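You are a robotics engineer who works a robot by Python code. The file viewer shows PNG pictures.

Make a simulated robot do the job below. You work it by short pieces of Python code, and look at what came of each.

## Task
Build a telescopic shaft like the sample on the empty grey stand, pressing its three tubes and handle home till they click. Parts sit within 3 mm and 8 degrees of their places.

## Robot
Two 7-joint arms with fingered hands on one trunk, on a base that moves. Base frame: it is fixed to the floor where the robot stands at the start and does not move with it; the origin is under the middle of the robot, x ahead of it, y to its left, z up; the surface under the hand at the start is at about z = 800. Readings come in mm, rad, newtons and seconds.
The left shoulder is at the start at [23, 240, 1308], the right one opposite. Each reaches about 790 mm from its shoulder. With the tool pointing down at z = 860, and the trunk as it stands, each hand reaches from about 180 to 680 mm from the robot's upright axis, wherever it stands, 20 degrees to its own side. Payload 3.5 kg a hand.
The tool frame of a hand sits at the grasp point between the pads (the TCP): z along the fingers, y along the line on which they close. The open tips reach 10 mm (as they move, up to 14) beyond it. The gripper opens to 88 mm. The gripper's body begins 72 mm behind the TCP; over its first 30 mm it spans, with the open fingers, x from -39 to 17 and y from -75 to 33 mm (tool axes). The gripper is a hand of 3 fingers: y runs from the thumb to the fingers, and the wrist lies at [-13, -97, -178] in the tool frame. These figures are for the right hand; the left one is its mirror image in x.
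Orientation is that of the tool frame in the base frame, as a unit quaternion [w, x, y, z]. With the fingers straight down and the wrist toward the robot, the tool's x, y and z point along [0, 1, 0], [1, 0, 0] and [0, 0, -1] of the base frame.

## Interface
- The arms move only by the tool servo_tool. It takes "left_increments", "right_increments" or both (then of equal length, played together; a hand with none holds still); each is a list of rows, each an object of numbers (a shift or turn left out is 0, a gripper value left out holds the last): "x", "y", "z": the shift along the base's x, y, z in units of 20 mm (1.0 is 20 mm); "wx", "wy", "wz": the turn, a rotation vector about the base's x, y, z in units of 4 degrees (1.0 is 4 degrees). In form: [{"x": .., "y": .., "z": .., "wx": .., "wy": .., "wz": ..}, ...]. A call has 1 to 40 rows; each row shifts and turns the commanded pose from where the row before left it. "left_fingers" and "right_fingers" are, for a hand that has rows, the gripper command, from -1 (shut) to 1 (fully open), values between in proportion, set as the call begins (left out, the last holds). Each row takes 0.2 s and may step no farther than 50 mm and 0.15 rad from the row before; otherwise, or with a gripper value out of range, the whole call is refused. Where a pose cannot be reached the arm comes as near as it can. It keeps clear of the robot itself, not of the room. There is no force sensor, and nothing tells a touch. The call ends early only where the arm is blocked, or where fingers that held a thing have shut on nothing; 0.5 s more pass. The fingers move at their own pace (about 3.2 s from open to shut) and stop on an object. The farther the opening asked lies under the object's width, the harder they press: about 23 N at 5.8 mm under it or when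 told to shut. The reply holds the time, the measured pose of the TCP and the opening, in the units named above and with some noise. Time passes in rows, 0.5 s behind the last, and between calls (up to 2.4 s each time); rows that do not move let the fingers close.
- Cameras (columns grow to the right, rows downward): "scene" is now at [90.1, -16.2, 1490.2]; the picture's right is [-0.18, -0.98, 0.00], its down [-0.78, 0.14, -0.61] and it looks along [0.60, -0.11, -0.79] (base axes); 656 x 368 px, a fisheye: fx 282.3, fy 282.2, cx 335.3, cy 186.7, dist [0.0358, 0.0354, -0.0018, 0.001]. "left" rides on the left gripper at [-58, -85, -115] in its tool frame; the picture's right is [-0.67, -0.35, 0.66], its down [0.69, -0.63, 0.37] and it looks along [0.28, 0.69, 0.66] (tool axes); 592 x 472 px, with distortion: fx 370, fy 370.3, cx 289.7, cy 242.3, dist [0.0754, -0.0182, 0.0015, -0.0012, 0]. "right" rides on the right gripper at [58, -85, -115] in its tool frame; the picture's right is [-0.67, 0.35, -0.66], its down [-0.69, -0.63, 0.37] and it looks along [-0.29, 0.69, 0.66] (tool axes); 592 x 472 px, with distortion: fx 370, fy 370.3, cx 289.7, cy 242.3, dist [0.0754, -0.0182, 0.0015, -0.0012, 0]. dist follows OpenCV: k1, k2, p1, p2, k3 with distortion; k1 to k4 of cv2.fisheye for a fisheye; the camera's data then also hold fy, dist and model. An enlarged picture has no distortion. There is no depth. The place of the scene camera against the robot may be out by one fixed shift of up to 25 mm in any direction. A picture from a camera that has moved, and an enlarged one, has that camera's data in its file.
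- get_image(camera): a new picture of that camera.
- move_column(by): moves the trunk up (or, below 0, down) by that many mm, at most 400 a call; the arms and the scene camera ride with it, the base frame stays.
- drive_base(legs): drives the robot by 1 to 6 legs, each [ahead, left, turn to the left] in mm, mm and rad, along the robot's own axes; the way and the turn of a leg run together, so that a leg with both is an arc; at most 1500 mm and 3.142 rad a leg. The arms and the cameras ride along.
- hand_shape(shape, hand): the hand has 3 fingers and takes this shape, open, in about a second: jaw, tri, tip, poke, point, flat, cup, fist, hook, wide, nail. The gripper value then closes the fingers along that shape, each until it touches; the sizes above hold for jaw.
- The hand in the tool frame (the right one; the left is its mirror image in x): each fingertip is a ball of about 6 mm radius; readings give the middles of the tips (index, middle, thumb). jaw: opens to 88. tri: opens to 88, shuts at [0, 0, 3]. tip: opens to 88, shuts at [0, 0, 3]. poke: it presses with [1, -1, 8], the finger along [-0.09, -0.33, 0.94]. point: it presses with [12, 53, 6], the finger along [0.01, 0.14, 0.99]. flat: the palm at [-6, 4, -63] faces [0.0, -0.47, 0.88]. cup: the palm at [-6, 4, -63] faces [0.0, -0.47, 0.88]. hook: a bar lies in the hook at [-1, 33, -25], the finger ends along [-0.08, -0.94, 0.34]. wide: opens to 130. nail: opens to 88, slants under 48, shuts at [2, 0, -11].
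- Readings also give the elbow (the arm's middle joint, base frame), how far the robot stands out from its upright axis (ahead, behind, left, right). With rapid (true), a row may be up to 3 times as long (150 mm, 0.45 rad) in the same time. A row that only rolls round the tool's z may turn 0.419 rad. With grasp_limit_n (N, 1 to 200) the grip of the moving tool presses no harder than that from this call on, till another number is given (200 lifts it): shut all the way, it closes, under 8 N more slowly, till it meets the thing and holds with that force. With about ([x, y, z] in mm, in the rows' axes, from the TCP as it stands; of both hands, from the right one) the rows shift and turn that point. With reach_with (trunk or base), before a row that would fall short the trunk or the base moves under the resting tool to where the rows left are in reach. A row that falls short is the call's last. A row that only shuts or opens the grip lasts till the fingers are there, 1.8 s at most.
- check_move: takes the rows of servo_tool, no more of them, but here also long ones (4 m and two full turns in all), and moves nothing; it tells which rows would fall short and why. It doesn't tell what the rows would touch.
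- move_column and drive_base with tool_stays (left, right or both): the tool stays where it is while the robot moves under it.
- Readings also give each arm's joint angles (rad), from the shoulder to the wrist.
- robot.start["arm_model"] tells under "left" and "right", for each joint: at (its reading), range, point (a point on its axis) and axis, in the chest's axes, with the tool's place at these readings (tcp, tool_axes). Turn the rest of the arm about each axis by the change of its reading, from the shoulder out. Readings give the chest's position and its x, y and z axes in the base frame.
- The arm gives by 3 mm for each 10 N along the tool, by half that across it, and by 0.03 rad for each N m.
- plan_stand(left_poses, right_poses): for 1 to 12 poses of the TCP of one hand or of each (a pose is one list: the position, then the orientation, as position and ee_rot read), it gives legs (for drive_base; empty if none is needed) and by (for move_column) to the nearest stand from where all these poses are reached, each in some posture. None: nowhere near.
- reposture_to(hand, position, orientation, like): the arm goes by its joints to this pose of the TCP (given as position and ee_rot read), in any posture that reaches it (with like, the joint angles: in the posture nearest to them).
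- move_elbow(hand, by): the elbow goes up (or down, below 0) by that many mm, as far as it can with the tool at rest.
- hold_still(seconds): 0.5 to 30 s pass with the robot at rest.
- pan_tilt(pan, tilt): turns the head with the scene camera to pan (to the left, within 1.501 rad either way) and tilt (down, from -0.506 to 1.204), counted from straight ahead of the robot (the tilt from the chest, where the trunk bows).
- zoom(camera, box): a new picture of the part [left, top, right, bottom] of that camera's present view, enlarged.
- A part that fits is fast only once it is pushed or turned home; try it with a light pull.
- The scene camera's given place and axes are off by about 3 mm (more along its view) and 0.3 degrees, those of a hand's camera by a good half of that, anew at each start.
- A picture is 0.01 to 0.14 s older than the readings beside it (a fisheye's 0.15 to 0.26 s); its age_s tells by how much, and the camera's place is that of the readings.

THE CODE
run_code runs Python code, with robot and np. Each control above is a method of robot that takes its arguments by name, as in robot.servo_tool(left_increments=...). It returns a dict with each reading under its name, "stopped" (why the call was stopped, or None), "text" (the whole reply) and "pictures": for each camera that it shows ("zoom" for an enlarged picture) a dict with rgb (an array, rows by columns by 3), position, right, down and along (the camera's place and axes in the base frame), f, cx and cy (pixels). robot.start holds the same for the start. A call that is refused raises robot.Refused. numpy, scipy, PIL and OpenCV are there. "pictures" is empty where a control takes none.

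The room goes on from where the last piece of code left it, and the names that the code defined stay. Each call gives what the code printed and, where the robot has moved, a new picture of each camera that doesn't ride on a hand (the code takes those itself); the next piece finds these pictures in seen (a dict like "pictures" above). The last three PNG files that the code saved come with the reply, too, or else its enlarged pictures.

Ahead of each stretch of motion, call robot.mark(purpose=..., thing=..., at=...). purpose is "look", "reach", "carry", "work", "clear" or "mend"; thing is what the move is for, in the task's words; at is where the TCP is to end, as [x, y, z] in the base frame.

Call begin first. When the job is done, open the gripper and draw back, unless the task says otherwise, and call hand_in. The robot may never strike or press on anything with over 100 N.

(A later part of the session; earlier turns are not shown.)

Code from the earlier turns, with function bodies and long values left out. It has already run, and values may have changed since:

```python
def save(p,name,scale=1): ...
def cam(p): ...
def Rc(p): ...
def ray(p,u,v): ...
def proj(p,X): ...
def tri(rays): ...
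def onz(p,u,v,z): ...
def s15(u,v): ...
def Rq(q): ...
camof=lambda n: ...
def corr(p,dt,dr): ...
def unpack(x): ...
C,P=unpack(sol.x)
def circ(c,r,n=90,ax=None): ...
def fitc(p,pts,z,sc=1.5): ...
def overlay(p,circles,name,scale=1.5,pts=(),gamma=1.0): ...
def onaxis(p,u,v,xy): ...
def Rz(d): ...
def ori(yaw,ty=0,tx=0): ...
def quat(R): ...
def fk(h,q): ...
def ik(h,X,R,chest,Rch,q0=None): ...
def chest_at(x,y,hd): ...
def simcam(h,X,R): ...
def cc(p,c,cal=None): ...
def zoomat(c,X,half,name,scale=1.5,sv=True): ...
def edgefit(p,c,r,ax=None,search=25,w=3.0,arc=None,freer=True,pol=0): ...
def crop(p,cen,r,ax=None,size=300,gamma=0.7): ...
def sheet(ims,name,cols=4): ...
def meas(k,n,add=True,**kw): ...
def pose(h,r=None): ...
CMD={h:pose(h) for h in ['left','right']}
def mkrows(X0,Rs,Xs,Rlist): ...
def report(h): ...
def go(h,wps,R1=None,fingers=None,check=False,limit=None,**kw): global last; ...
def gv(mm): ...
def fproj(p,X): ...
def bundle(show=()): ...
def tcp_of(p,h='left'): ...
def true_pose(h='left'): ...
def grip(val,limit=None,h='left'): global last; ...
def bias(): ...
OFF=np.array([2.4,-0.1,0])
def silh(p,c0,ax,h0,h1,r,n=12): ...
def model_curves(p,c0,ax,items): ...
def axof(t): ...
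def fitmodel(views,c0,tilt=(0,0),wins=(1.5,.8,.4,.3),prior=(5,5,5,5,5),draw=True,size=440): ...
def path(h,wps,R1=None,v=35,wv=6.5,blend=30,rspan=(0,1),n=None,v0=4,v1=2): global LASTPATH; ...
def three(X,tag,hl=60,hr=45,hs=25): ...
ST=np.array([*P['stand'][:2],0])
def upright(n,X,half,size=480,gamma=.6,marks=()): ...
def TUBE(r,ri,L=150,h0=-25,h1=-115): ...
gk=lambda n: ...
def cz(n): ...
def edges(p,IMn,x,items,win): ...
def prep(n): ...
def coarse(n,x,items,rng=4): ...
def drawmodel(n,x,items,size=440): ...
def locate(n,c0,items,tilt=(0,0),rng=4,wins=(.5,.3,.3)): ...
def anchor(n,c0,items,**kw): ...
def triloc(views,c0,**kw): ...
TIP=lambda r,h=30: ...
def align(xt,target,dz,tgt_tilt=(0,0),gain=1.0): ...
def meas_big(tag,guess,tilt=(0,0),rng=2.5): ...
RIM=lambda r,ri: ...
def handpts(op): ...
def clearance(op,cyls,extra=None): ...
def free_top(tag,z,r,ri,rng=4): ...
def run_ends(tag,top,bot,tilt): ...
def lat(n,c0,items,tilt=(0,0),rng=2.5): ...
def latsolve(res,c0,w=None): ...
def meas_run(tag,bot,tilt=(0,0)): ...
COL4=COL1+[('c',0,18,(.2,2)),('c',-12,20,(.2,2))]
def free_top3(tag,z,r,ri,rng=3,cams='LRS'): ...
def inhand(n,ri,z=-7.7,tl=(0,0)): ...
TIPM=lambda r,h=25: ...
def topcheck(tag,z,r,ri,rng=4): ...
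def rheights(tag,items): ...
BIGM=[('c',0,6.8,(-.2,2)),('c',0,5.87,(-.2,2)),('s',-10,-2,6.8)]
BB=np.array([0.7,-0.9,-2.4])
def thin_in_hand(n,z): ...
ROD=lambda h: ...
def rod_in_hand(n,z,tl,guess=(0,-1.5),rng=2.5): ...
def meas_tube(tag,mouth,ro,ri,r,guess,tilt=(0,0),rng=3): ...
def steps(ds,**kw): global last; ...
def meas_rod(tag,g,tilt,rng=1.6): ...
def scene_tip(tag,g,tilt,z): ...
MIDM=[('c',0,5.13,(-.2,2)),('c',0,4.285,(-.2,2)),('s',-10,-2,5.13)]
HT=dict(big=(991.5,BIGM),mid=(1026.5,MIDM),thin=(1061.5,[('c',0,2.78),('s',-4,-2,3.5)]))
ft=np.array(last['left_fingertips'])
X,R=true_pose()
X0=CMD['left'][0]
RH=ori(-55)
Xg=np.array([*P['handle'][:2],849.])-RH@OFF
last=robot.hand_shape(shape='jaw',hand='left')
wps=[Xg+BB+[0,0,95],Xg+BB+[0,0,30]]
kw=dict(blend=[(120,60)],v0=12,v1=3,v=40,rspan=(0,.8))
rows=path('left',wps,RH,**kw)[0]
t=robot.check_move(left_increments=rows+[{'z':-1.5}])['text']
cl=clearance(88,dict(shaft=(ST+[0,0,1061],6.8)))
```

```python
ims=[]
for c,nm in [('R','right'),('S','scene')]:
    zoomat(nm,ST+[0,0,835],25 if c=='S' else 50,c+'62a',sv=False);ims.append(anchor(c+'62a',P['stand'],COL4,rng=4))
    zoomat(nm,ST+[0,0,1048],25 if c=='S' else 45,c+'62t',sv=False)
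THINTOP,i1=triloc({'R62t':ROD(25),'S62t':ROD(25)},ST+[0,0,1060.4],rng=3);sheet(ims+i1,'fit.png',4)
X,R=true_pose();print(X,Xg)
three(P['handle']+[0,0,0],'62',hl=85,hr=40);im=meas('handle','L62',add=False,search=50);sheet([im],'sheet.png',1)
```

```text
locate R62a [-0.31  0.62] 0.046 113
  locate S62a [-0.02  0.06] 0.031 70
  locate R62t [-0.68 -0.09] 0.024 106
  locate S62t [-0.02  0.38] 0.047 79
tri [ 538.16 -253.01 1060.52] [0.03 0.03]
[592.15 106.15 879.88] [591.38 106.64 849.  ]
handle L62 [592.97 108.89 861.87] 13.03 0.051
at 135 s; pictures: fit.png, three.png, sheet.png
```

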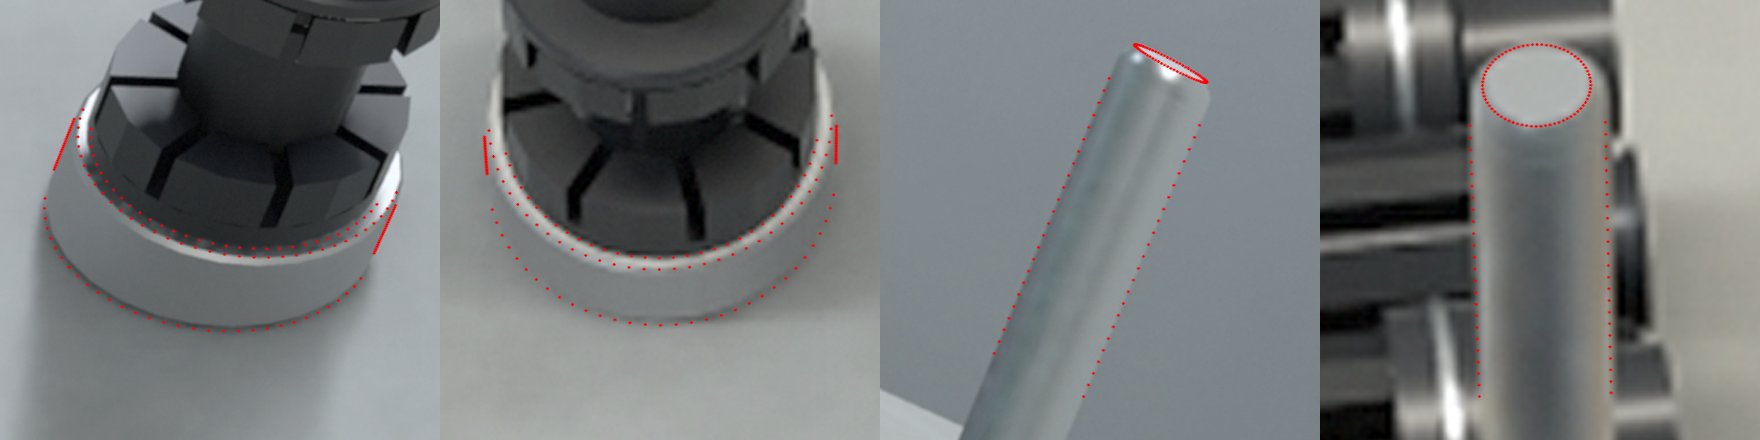

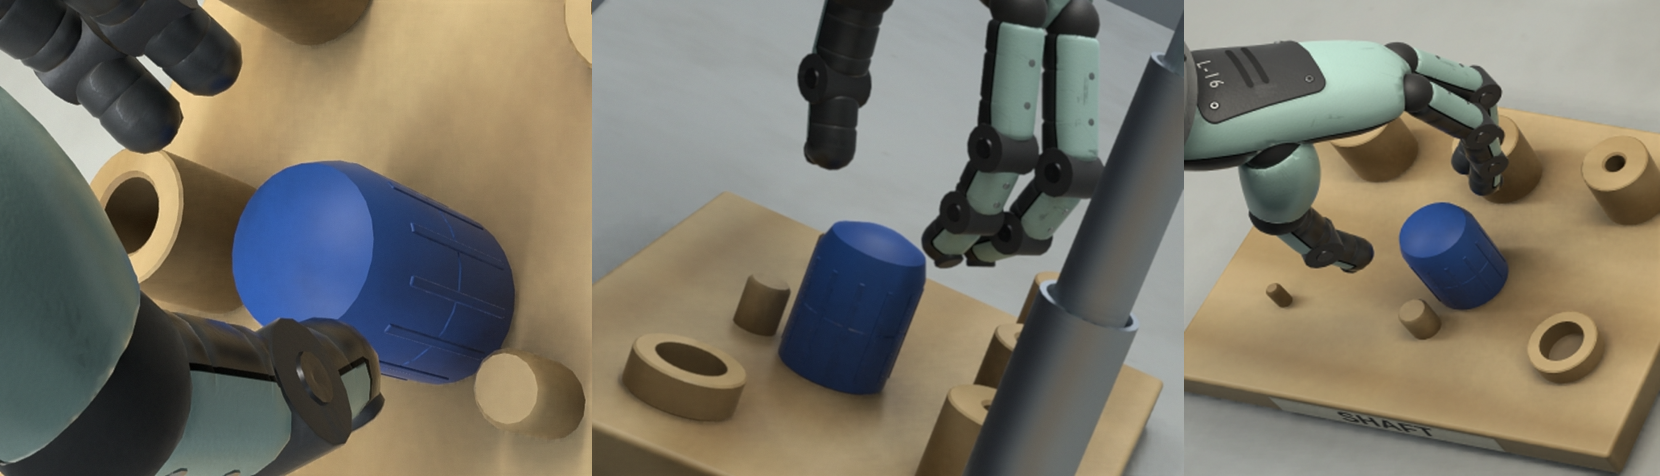

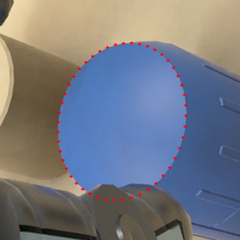

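```python
X0=CMD['left'][0]
go('left',[X0+[-1.2,1.1,-30]],v=9,v0=5,v1=2)
X,R=true_pose();print(X)
zoomat('left',P['handle'],85,'L63',sv=False)
cen,rr,e=edgefit(cz('L63'),P['handle'],13,search=50);off=R.T@(cen-X);print(off,rr,e)
if np.linalg.norm(off[:2]-[2.5,-0.3])<1.8: grip(-1,limit=14)
three(P['handle']+[0,0,-18],'64',hl=90,hr=40)
```

```text
t=136.1 stop=None pos=[591.1 106.8 849.7] err=[ 0.22 -0.04  3.1 ] rot_err=[-0.18  0.18  0.28] grip=39.9
[590.16 107.24 850.85]
[  2.57  -0.55 -11.03] 13.08339876516228 0.035928654813728755
t=137.6 stop=None pos=[591.1 107.  849.7] err=[0.22 0.16 3.1 ] rot_err=[-0.14  0.07  0.28] grip=22.9
[[-6.6, 15.1, 3.4], [10.1, 17.0, 2.3], [0.2, -19.5, 1.9]]
at 138 s; pictures: scene, three.png
```

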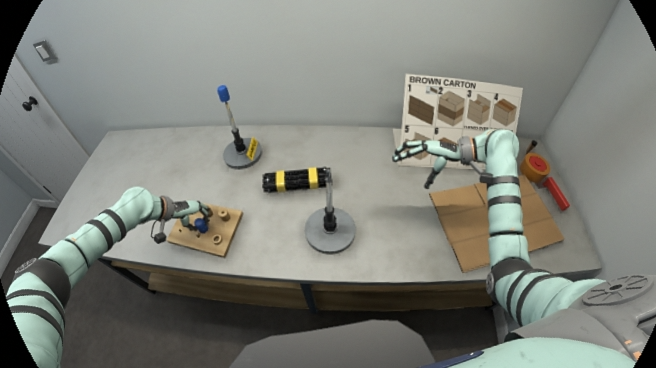

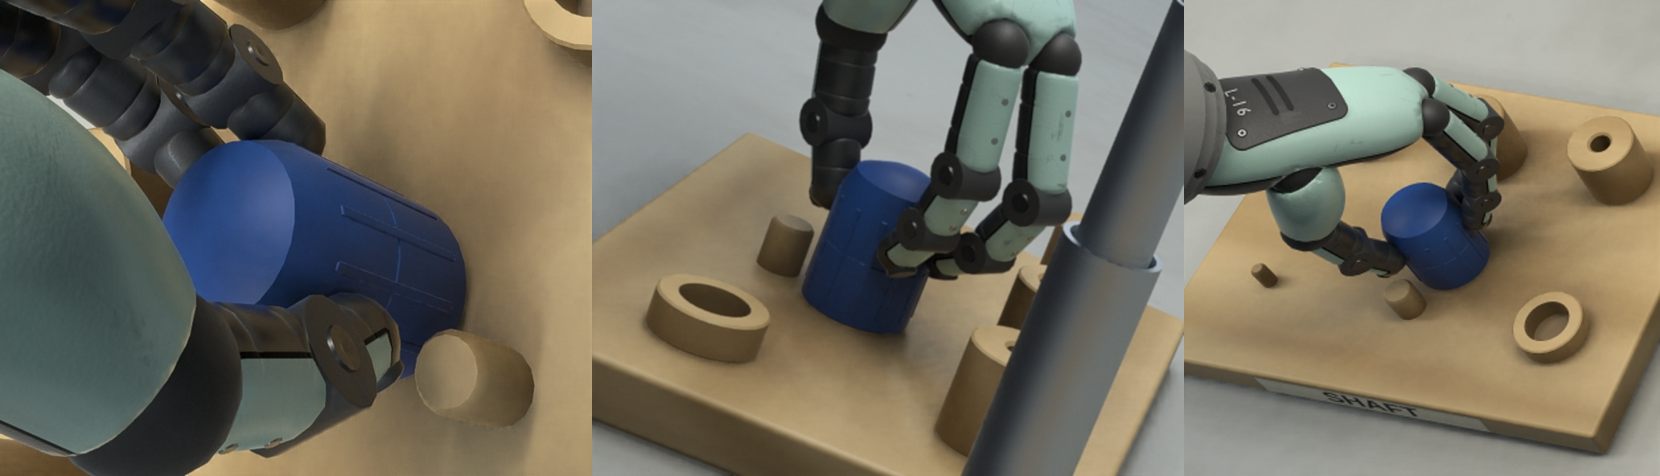

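```python
RHs=ori(-40)
X0=CMD['left'][0]
Xh=np.r_[THINTOP[:2],1098.5]-RHs@[3.2,-0.6,0]+np.array([0.1,-0.9,-2.6])
wps=[X0+[0,0,90],np.r_[Xh[:2]+[9,55],1116],np.r_[Xh[:2],1112],Xh]
kw=dict(blend=[(68,80),(60,26),(26,15)],v0=4,v1=1.5,v=36,rspan=(.2,.8))
rows=path('left',wps,RHs,**kw)[0];print(np.array(LASTPATH[0]).round());t=robot.check_move(left_increments=rows+[{'z':-1.6}])['text'];print(t)
assert t.startswith('every row')
robot.mark(purpose='carry',thing='blue handle',at=[round(Xh[0],1),round(Xh[1]+.9,1),1071])
go('left',wps,RHs,**kw);print(last['left_fingertips'],last['left_joint angles'])
X,R=true_pose();print(X)
three(THINTOP+[0,0,14],'65',hl=100,hr=55,hs=25)
HAN=[('c',42.2,13.0,(-.2,2)),('s',3,28,14.9),('c',0.3,14.5,(.15,2))]
x=fitmodel({'Lhandle':HAN,'R3crown':HAN,'L62':HAN},P['handle']-[0,0,42.2],prior=(5,5,5,.02,.02),size=560)
```

```text
[[ 591.  107.  852.]
 [ 591.  107.  860.]
 [ 591.  107.  873.]
 [ 591.  104.  893.]
 [ 589.   94.  922.]
 [ 586.   74.  950.]
 [ 582.   47.  971.]
 [ 578.   17.  989.]
 [ 573.  -13. 1006.]
 [ 569.  -42. 1023.]
 [ 565.  -72. 1041.]
 [ 560. -102. 1058.]
 [ 556. -132. 1075.]
 [ 552. -162. 1092.]
 [ 547. -190. 1106.]
 [ 543. -216. 1114.]
 [ 540. -236. 1113.]
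 [ 538. -248. 1110.]
 [ 537. -254. 1105.]
 [ 537. -256. 1101.]
 [ 537. -257. 1098.]
 [ 537. -257. 1096.]]
every row is in reach
left fingertips at the last pose, as now bent (base frame): [[544.0, -270.0, 1063.0], [556.0, -259.0, 1063.0], [522.0, -244.0, 1064.0]]
t=143.0 stop=None pos=[ 537.  -255.9 1098.2] err=[0.34 0.85 2.3 ] rot_err=[-0.16 -0.2   0.05] grip=22.6
[[-5.0, 14.2, 3.3], [9.0, 16.0, 2.9], [0.7, -19.9, 3.0]] [1.503, 0.56, -1.4, 1.747, 1.337, -1.185, 1.302]
[ 536.58 -256.13 1098.85]
fit [593.36 108.05 819.4    0.    -0.  ] med 0.075 [80, 77, 28]
at 143 s; pictures: scene, three.png, fit.png
```

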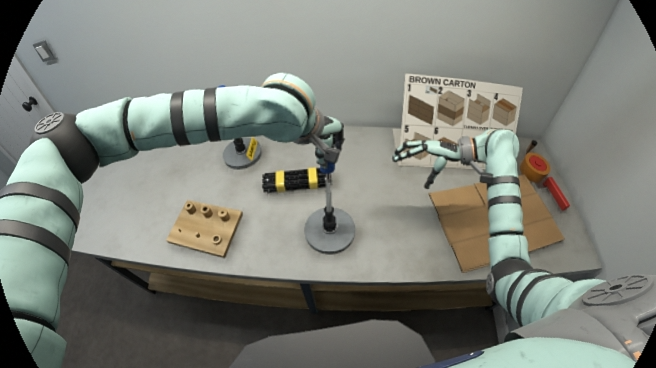

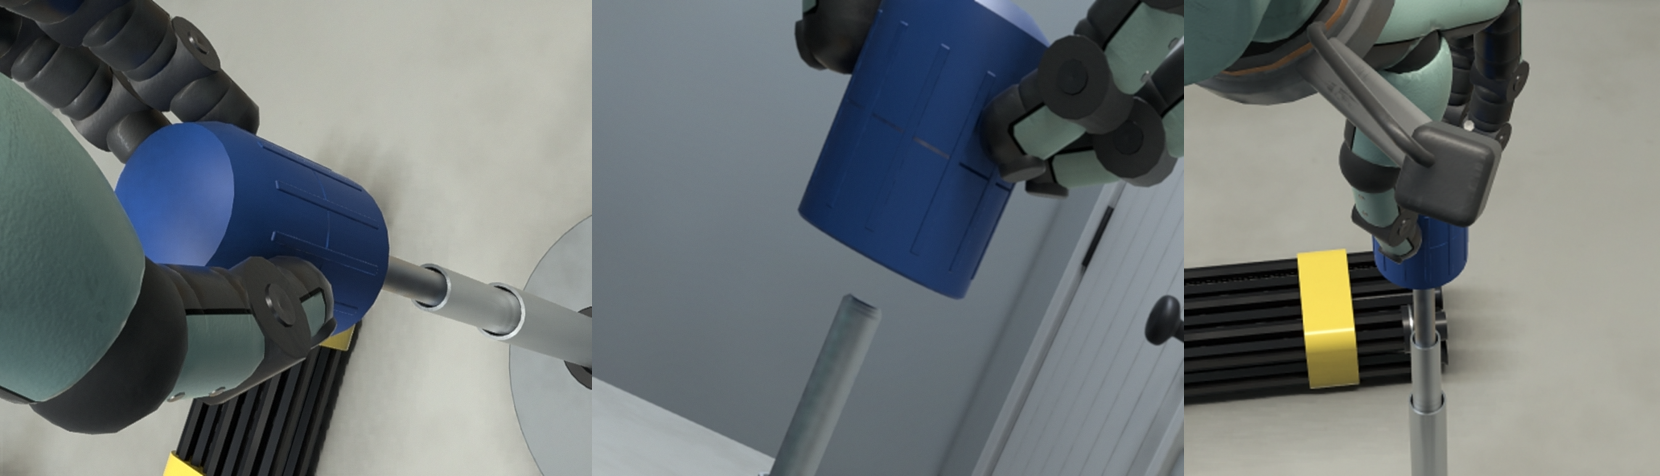

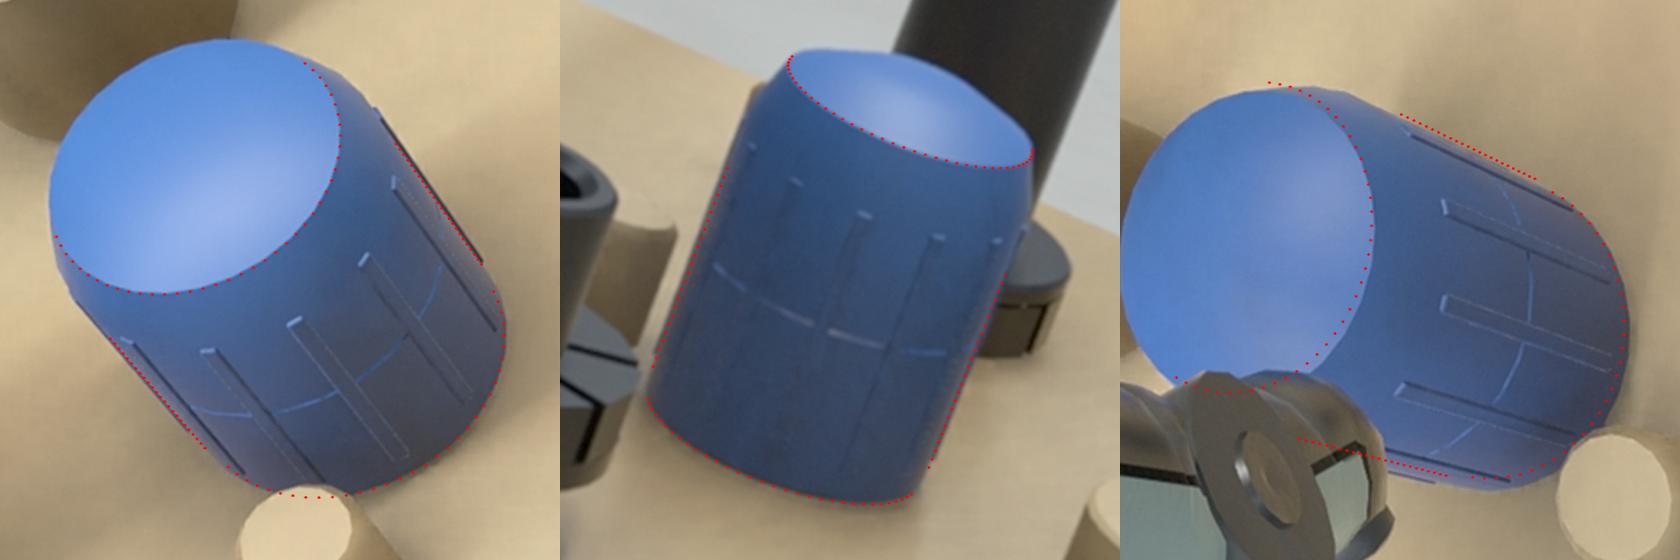

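```python
MID2=np.array([538.25,-253.03,1025.4])
HB=[('s',1,14,15.0),('c',0.6,14.9,(.15,2))]
def meas_handle(tag,bot,tilt,rng=3):
    three(THINTOP+[0,0,14],tag,hl=100,hr=65,hs=25)
    zoomat('left',MID2,45,'L'+tag+'a',sv=False)
    MO=[('c',0,5.13,(-.2,2)),('c',0,4.285,(-.2,2)),('s',-25,-2,5.13),('s',3,12,3.5),('c',-35,6.8,(0,2))]
    ims=[anchor('L'+tag+'a',MID2,MO,rng=4),anchor('R'+tag,THINTOP,[('c',0,2.78),('s',-25,-3,3.5)],rng=4),anchor('S'+tag,MID2,MO,rng=2.5)]
    rb=[lat(c+tag,bot,HB,tilt,rng) for c in 'LRS']
    b=latsolve(rb,bot,(1,1,.7));z=onaxis(cz('R'+tag),*proj(cz('R'+tag),rb[1][2])[0],b)[2]
    top=np.r_[b,z]+axof(tilt)*42.2
    t,i2=triloc({'L'+tag:[('c',0,13.0)],'R'+tag:[('c',0,13.0,(-.1,2)),('s',-13,-9,15.0,)]},top,tilt=tilt,rng=3)
    sheet(ims+[q[3] for q in rb]+i2,'fit0.png',3)
    x=np.r_[b,z,np.degrees((t[:2]-b)/42.2)];print(x,'off',x[:3]-THINTOP,'len',t[2]-z)
    H2=[('c',42.2,13.0,(-.2,2)),('s',2,28,15.05),('c',0.6,14.9,(.15,2))]
    x2=fitmodel({c+tag:H2 if c!='S' else HB for c in 'LRS'},x[:3],x[3:],wins=(.8,.5,.3),size=560);print('off',x2[:3]-THINTOP)
    return x,x2
xh,xh2=meas_handle('65',THINTOP+[-1.5,0,8],(4,0))
```

```text
locate L65a [0.05 1.13] 0.033 198
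  locate R65 [ 0.65 -2.35] 0.038 85
  locate S65 [-0.02 -0.89] 0.073 146
  locate L65 [-1.04 -0.61] 0.051 41
  locate R65 [0.68 1.43] 0.076 37
  locate S65 [-0.8   0.62] 0.09 67
   lateral resid [ 0.11 -0.01 -0.21]
  locate L65 [-0.05  1.41] 0.026 28
  locate R65 [ 2.99 -0.72] 0.063 46
tri [ 542.01 -252.62 1108.42] [2.03 2.03]
[ 537.65 -252.12 1066.99    5.93   -0.68] off [-0.51  0.89  6.47] len 41.43143207914227
fit [ 537.73 -252.24 1067.51    4.94   -0.67] med 0.057 [51, 27, 29]
off [-0.43  0.77  7.  ]
at 143 s; pictures: three.png, fit0.png, fit.png
```

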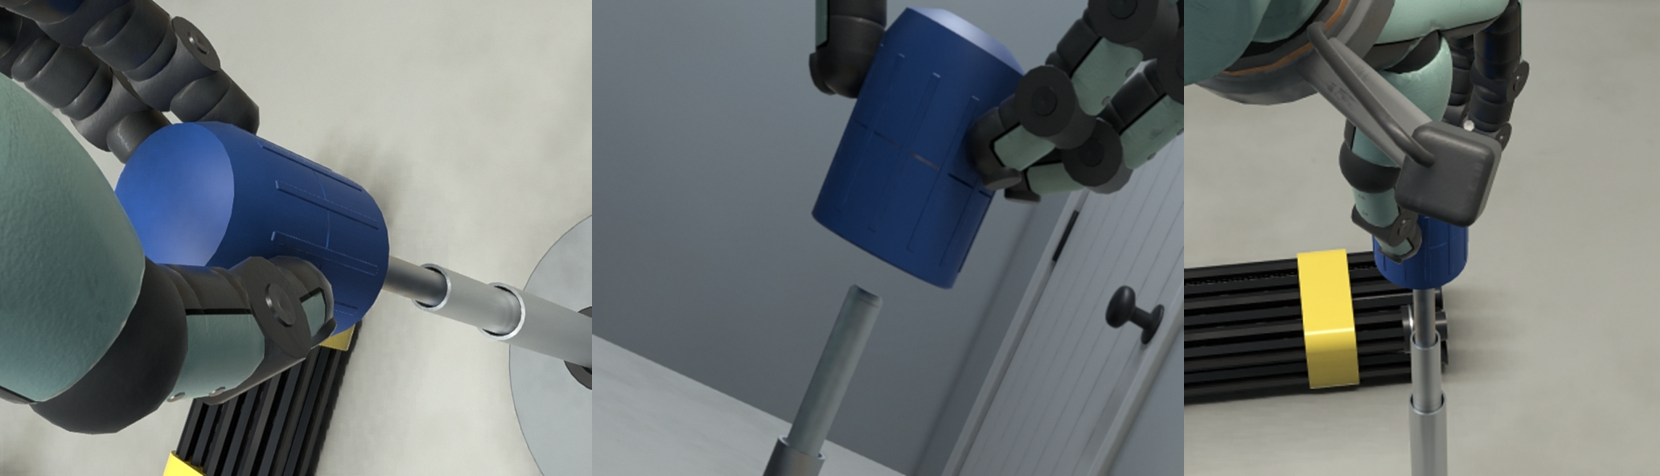

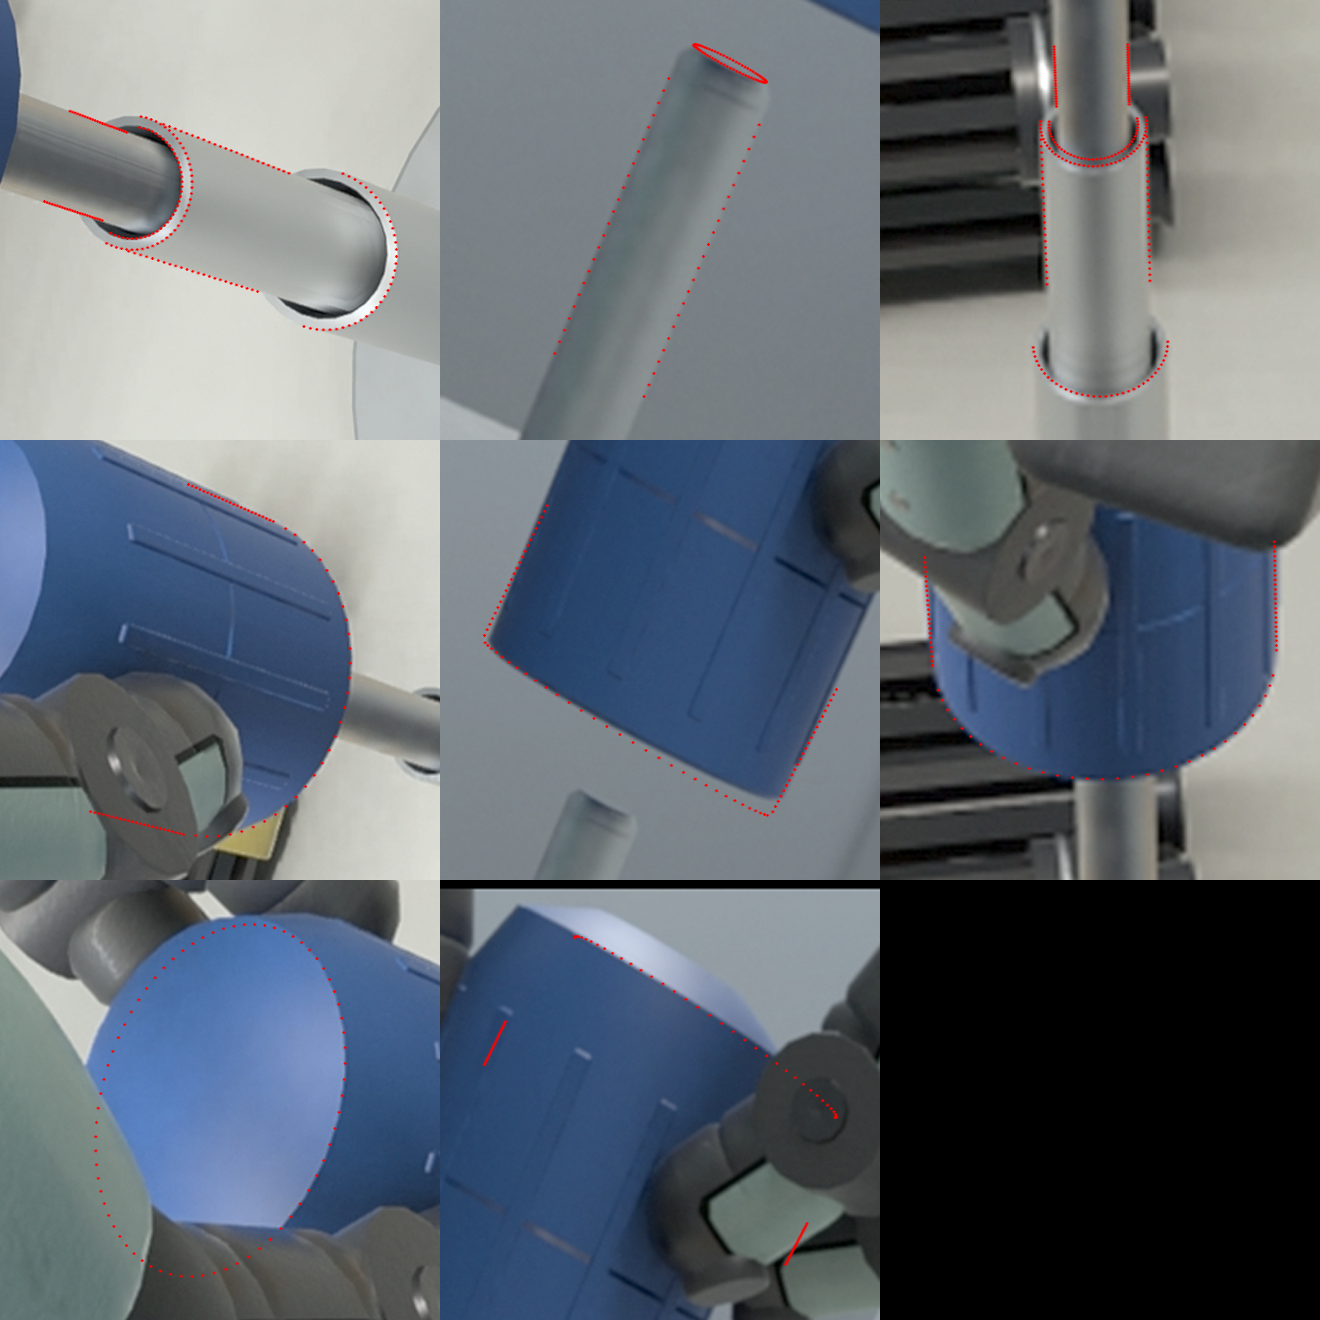

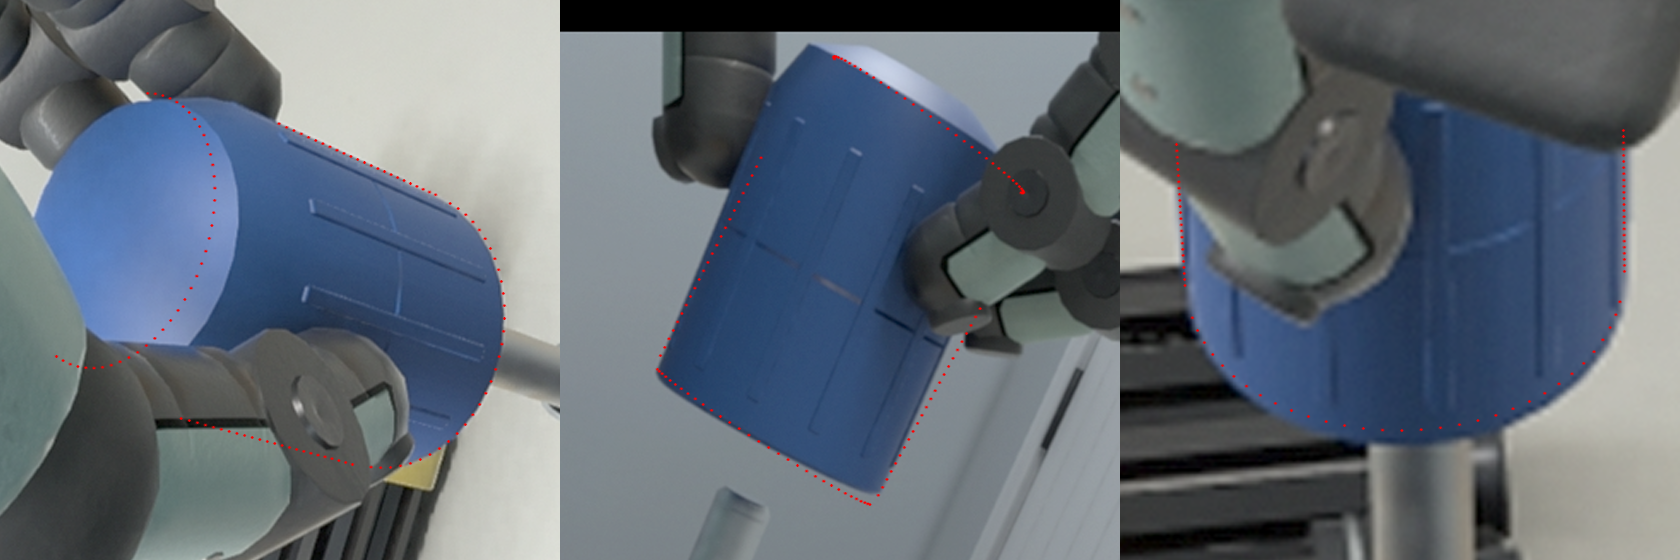

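```python
xh,xh2=meas_handle('65',THINTOP+[-0.3,0.8,7],(0.8,-0.5),rng=1.3)
```

```text
locate L65a [0.05 1.13] 0.034 198
  locate R65 [ 0.65 -2.35] 0.04 84
  locate S65 [-0.01 -0.9 ] 0.076 148
  locate L65 [-0.09 -0.54] 0.041 52
  locate R65 [ 0.22 -0.24] 0.06 74
  locate S65 [0.08 0.36] 0.071 69
   lateral resid [ 0.06 -0.01 -0.12]
  locate L65 [-0.27 -0.23] 0.079 46
  locate R65 [-0.28 -0.33] 0.05 57
tri [ 538.53 -252.27 1110.35] [0.07 0.07]
[ 538.09 -252.19 1067.76    0.6    -0.1 ] off [-0.07  0.82  7.24] len 42.590557458665444
fit [ 538.21 -252.28 1068.06    0.3     0.21] med 0.055 [85, 75, 25]
off [0.05 0.74 7.54]
at 143 s; pictures: three.png, fit0.png, fit.png
```

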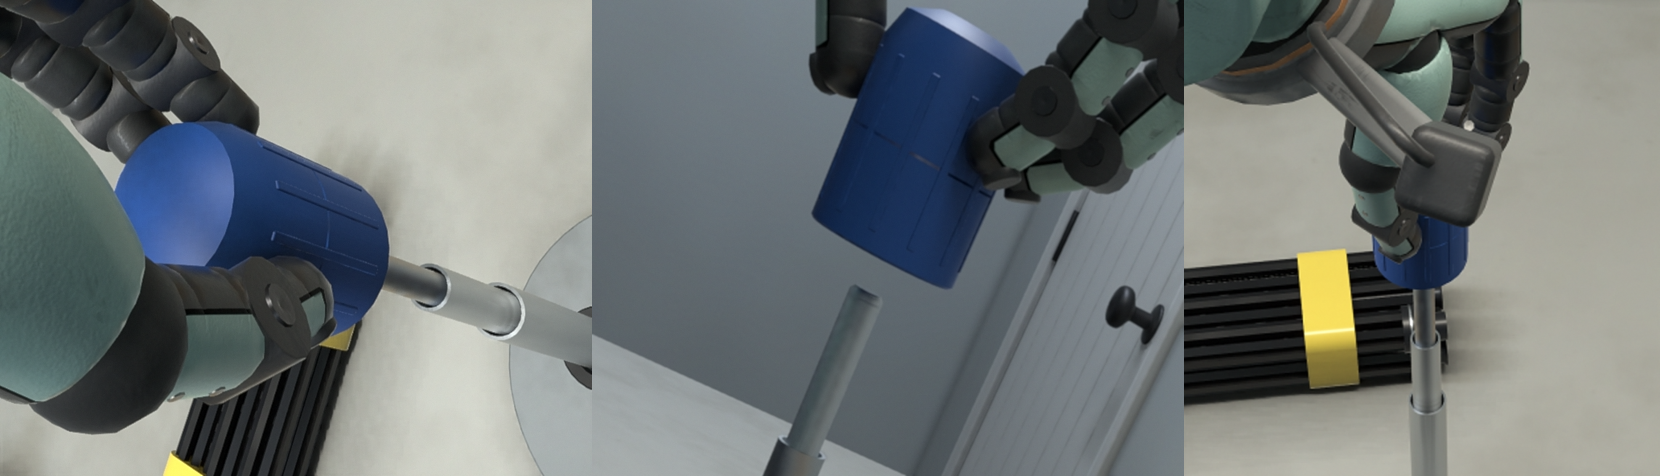

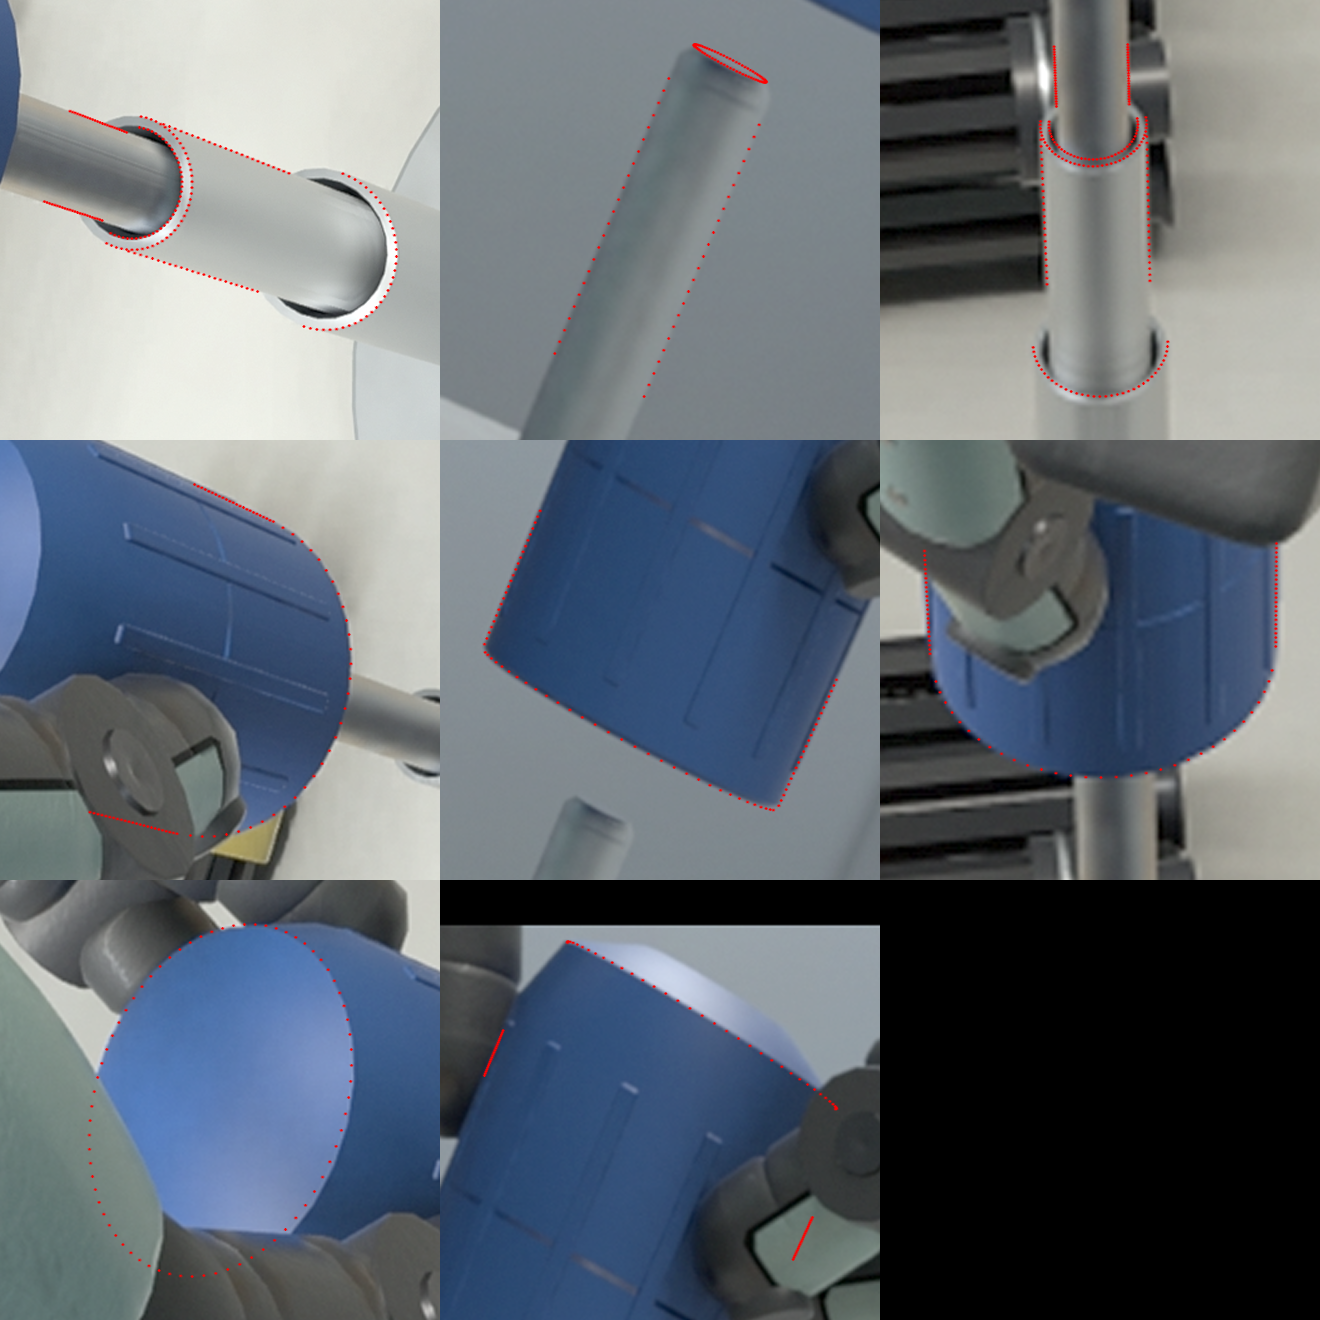

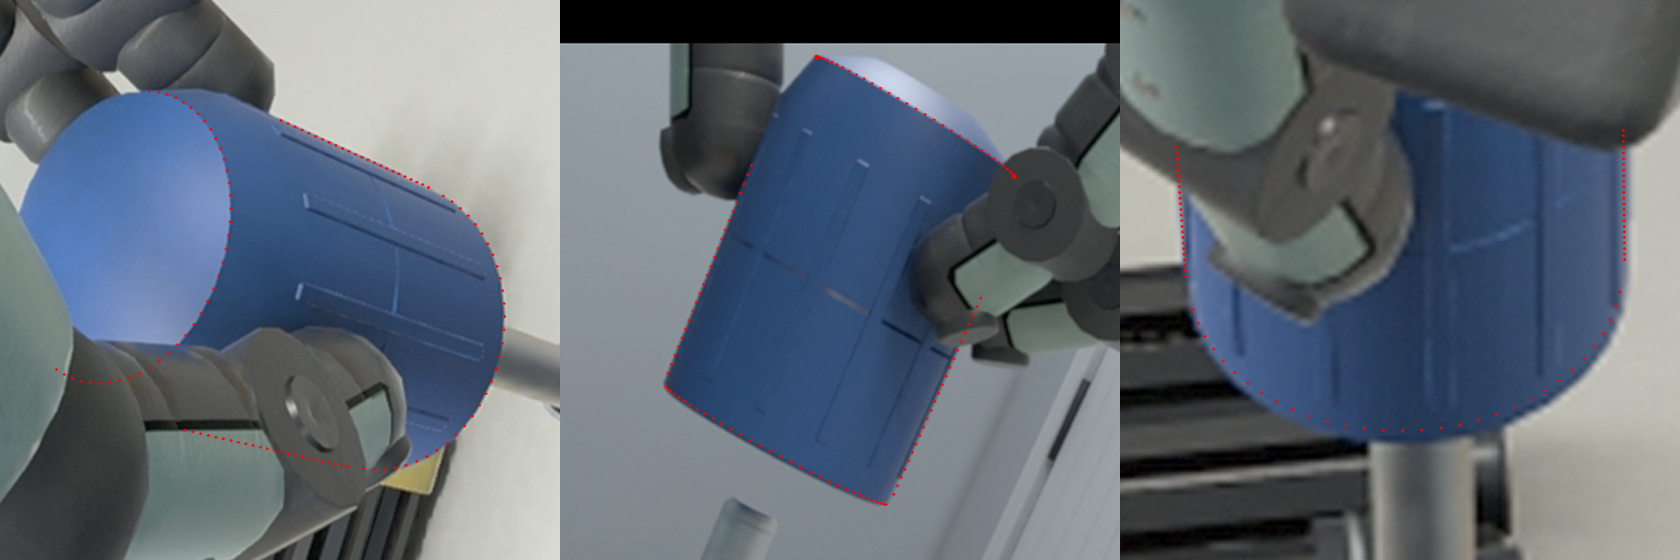

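```python
steps([(0,-0.6,-2.5),(0,-0.2,-3),(0,0,-3),(0,0,-3)])
X,R=true_pose();print(X)
three(THINTOP+[0,0,5],'66',hl=100,hr=65,hs=25)
HT=dict(big=(991.5,BIGM),mid=(1026.5,MIDM),handle=(1057,HB))
h1=rheights('66',HT)
```

```text
t=144.1 stop=None pos=[ 536.7 -255.8 1086.7] err=[0.04 1.75 2.3 ] rot_err=[-0.16 -0.2   0.05] grip=22.2
[[-5.0, 14.2, 3.3], [9.0, 16.0, 2.9], [0.3, -19.8, 1.8]]
[ 536.97 -255.77 1087.34]
  locate R66a [ 0.08 -1.36] 0.096 97
  locate R66big [-0.24  0.17] 0.026 100
  locate R66mid [-0.16 -0.08] 0.069 112
  locate R66handle [-0.05  0.05] 0.042 74
big [ -0.25   0.02 159.3 ]
mid [ -0.15   0.07 194.54]
handle [ -0.05   0.01 224.91]
at 144 s; pictures: scene, three.png, fit.png
```

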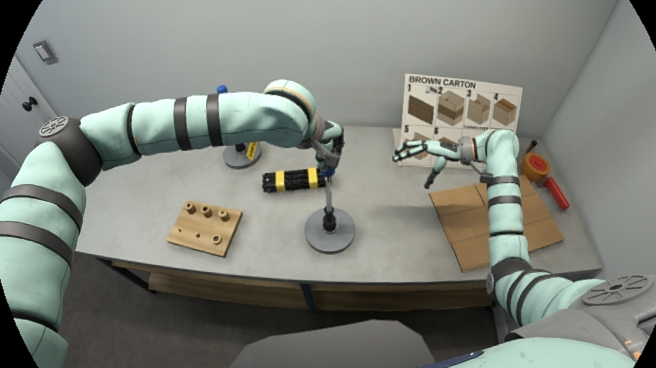

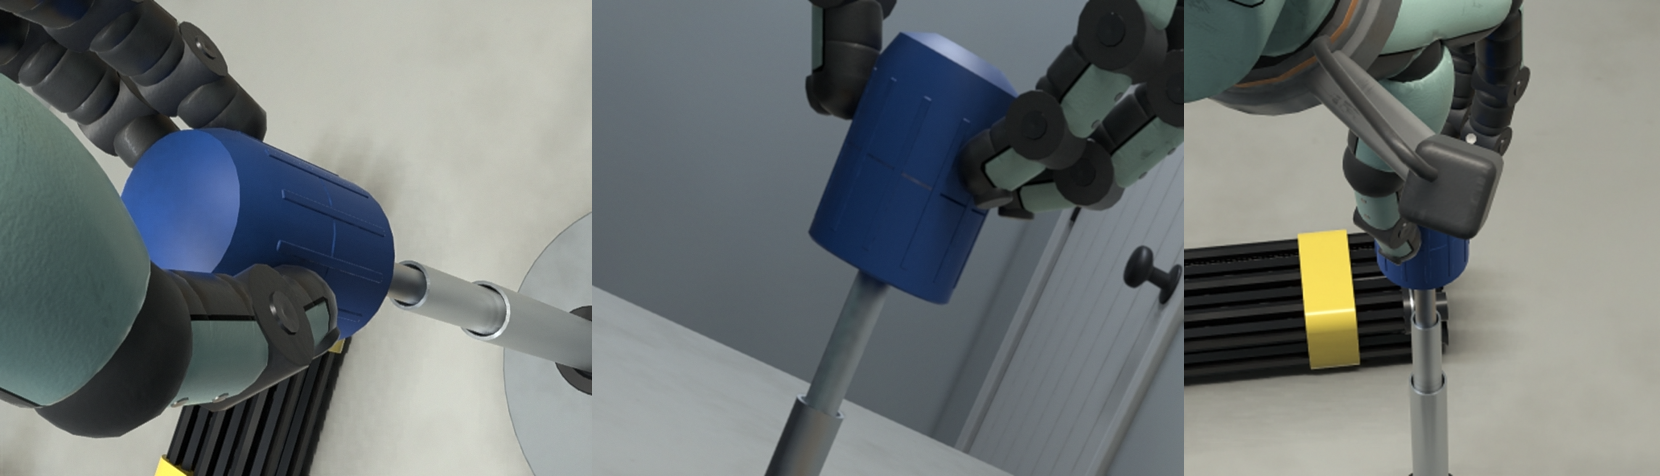

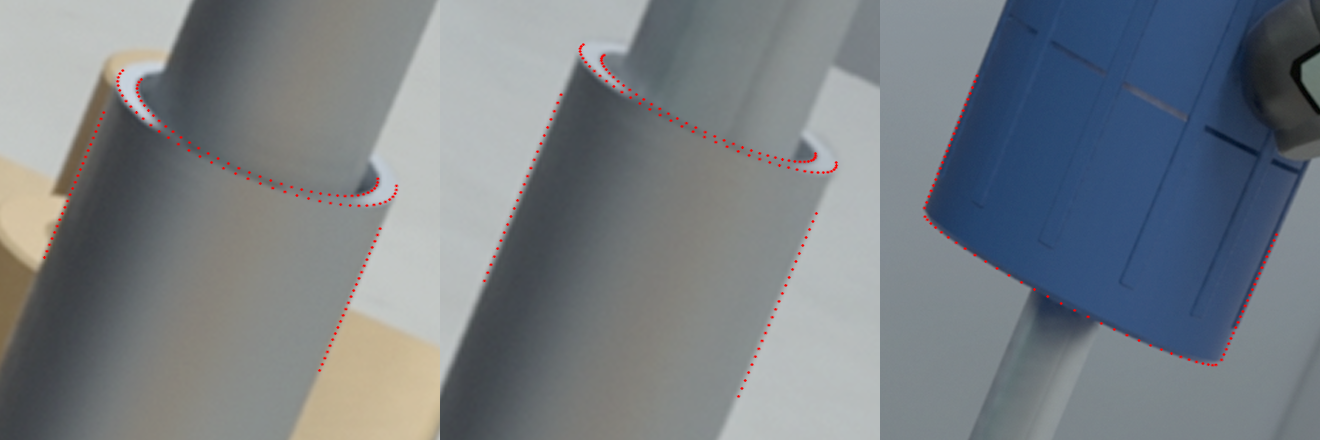

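```python
robot.mark(purpose='work',thing='blue handle',at=(pose('left')[0]+[0,0,-16]).round(1).tolist())
steps([(0,-0.3,-4),(0,-0.2,-5),(0,0,-4),(0,0,-3),(0,0,-2),(0,0,-2)])
X,R=true_pose();print(X)
three(THINTOP+[0,0,-8],'67',hl=100,hr=65,hs=25)
HT=dict(big=(991.5,BIGM),mid=(1026.5,MIDM),handle=(1042.5,HB))
h1=rheights('67',HT)
```

```text
t=145.6 stop=None pos=[ 536.1 -257.7 1069.6] err=[-0.56  0.35  5.2 ] rot_err=[-0.1  -0.05  0.05] grip=22.1
[[-5.0, 14.2, 3.3], [9.0, 16.0, 2.9], [0.3, -19.8, 1.8]]
[ 536.89 -256.44 1071.38]
  locate R67a [ 0.16 -1.39] 0.091 96
  locate R67big [0.03 0.54] 0.034 110
  locate R67mid [0.14 0.35] 0.055 105
  locate R67handle [0.13 1.74] 0.065 71
big [ -0.03  -0.17 158.95]
mid [  0.11  -0.11 194.12]
handle [  0.03  -0.31 208.74]
at 146 s; pictures: scene, three.png, fit.png
```

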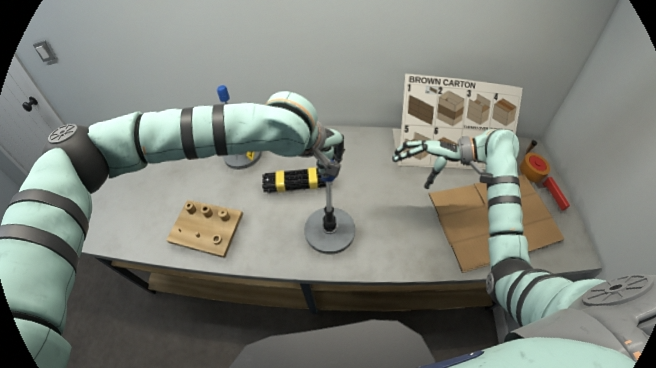

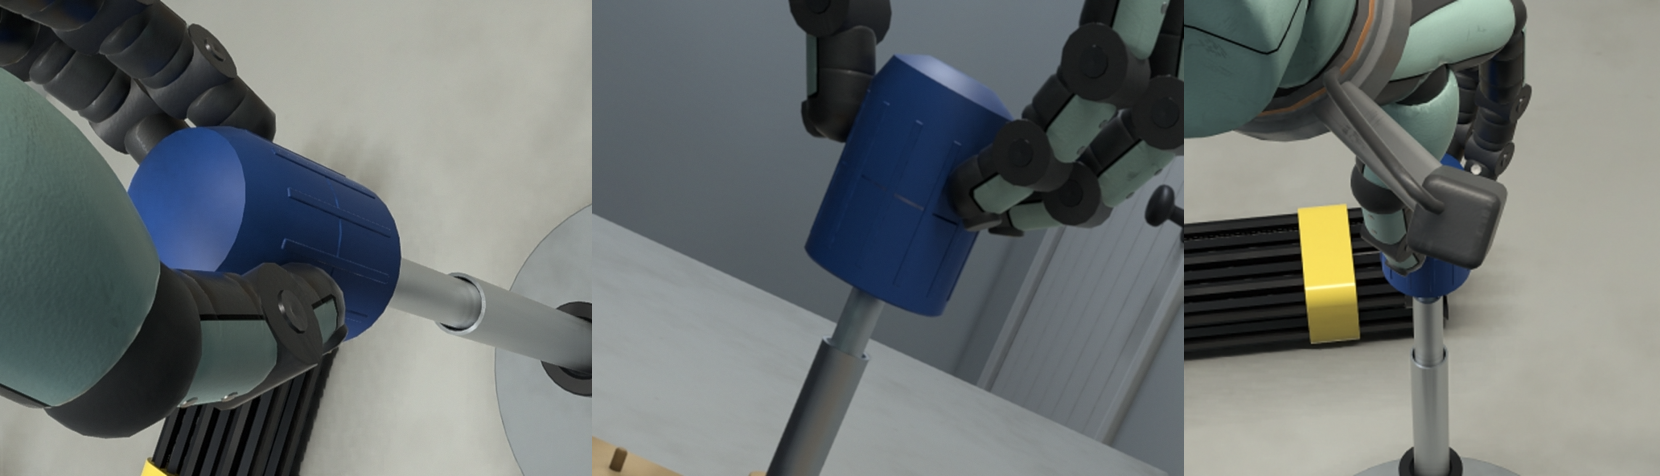

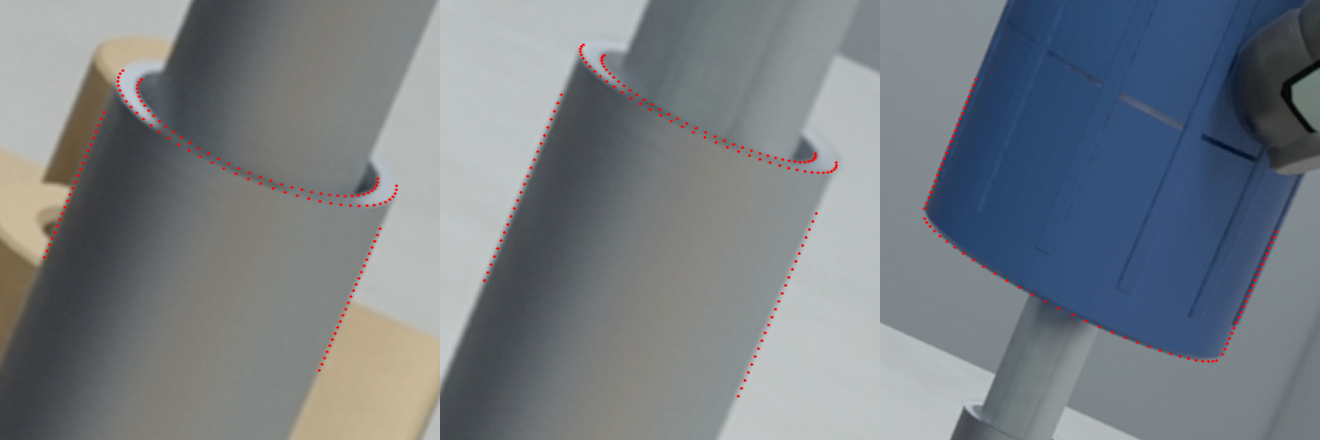

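```python
steps([(0,0,3.5),(0,0,3.2)])
h2=rheights('68',HT)
for k in h1: print(k,'rose',round(h2[k][2]-h1[k][2],2))
sheet([upright('R67a',ST+[0,0,848],28),upright('R68a',ST+[0,0,848],28),upright('R67handle',ST+[0,0,1040],24),upright('R68handle',ST+[0,0,1040],24)],'cmp.png',2)
```

```text
t=146.5 stop=None pos=[ 536.5 -257.9 1073.4] err=[-0.16  0.15  2.3 ] rot_err=[-0.1  -0.05  0.05] grip=19.7
[[-5.2, 13.6, 4.3], [9.0, 16.0, 2.9], [0.3, -20.1, 2.8]]
  locate R68a [ 0.04 -1.38] 0.085 95
  locate R68big [ 0.32 -1.83] 0.034 110
  locate R68mid [ 0.44 -2.11] 0.055 103
  locate R68handle [ 0.5  -0.73] 0.064 71
big [  0.49   0.45 161.2 ]
mid [  0.56   0.3  196.52]
handle [  0.51  -0.04 211.18]
big rose 2.25
mid rose 2.41
handle rose 2.44
at 146 s; pictures: scene, fit.png, cmp.png
```

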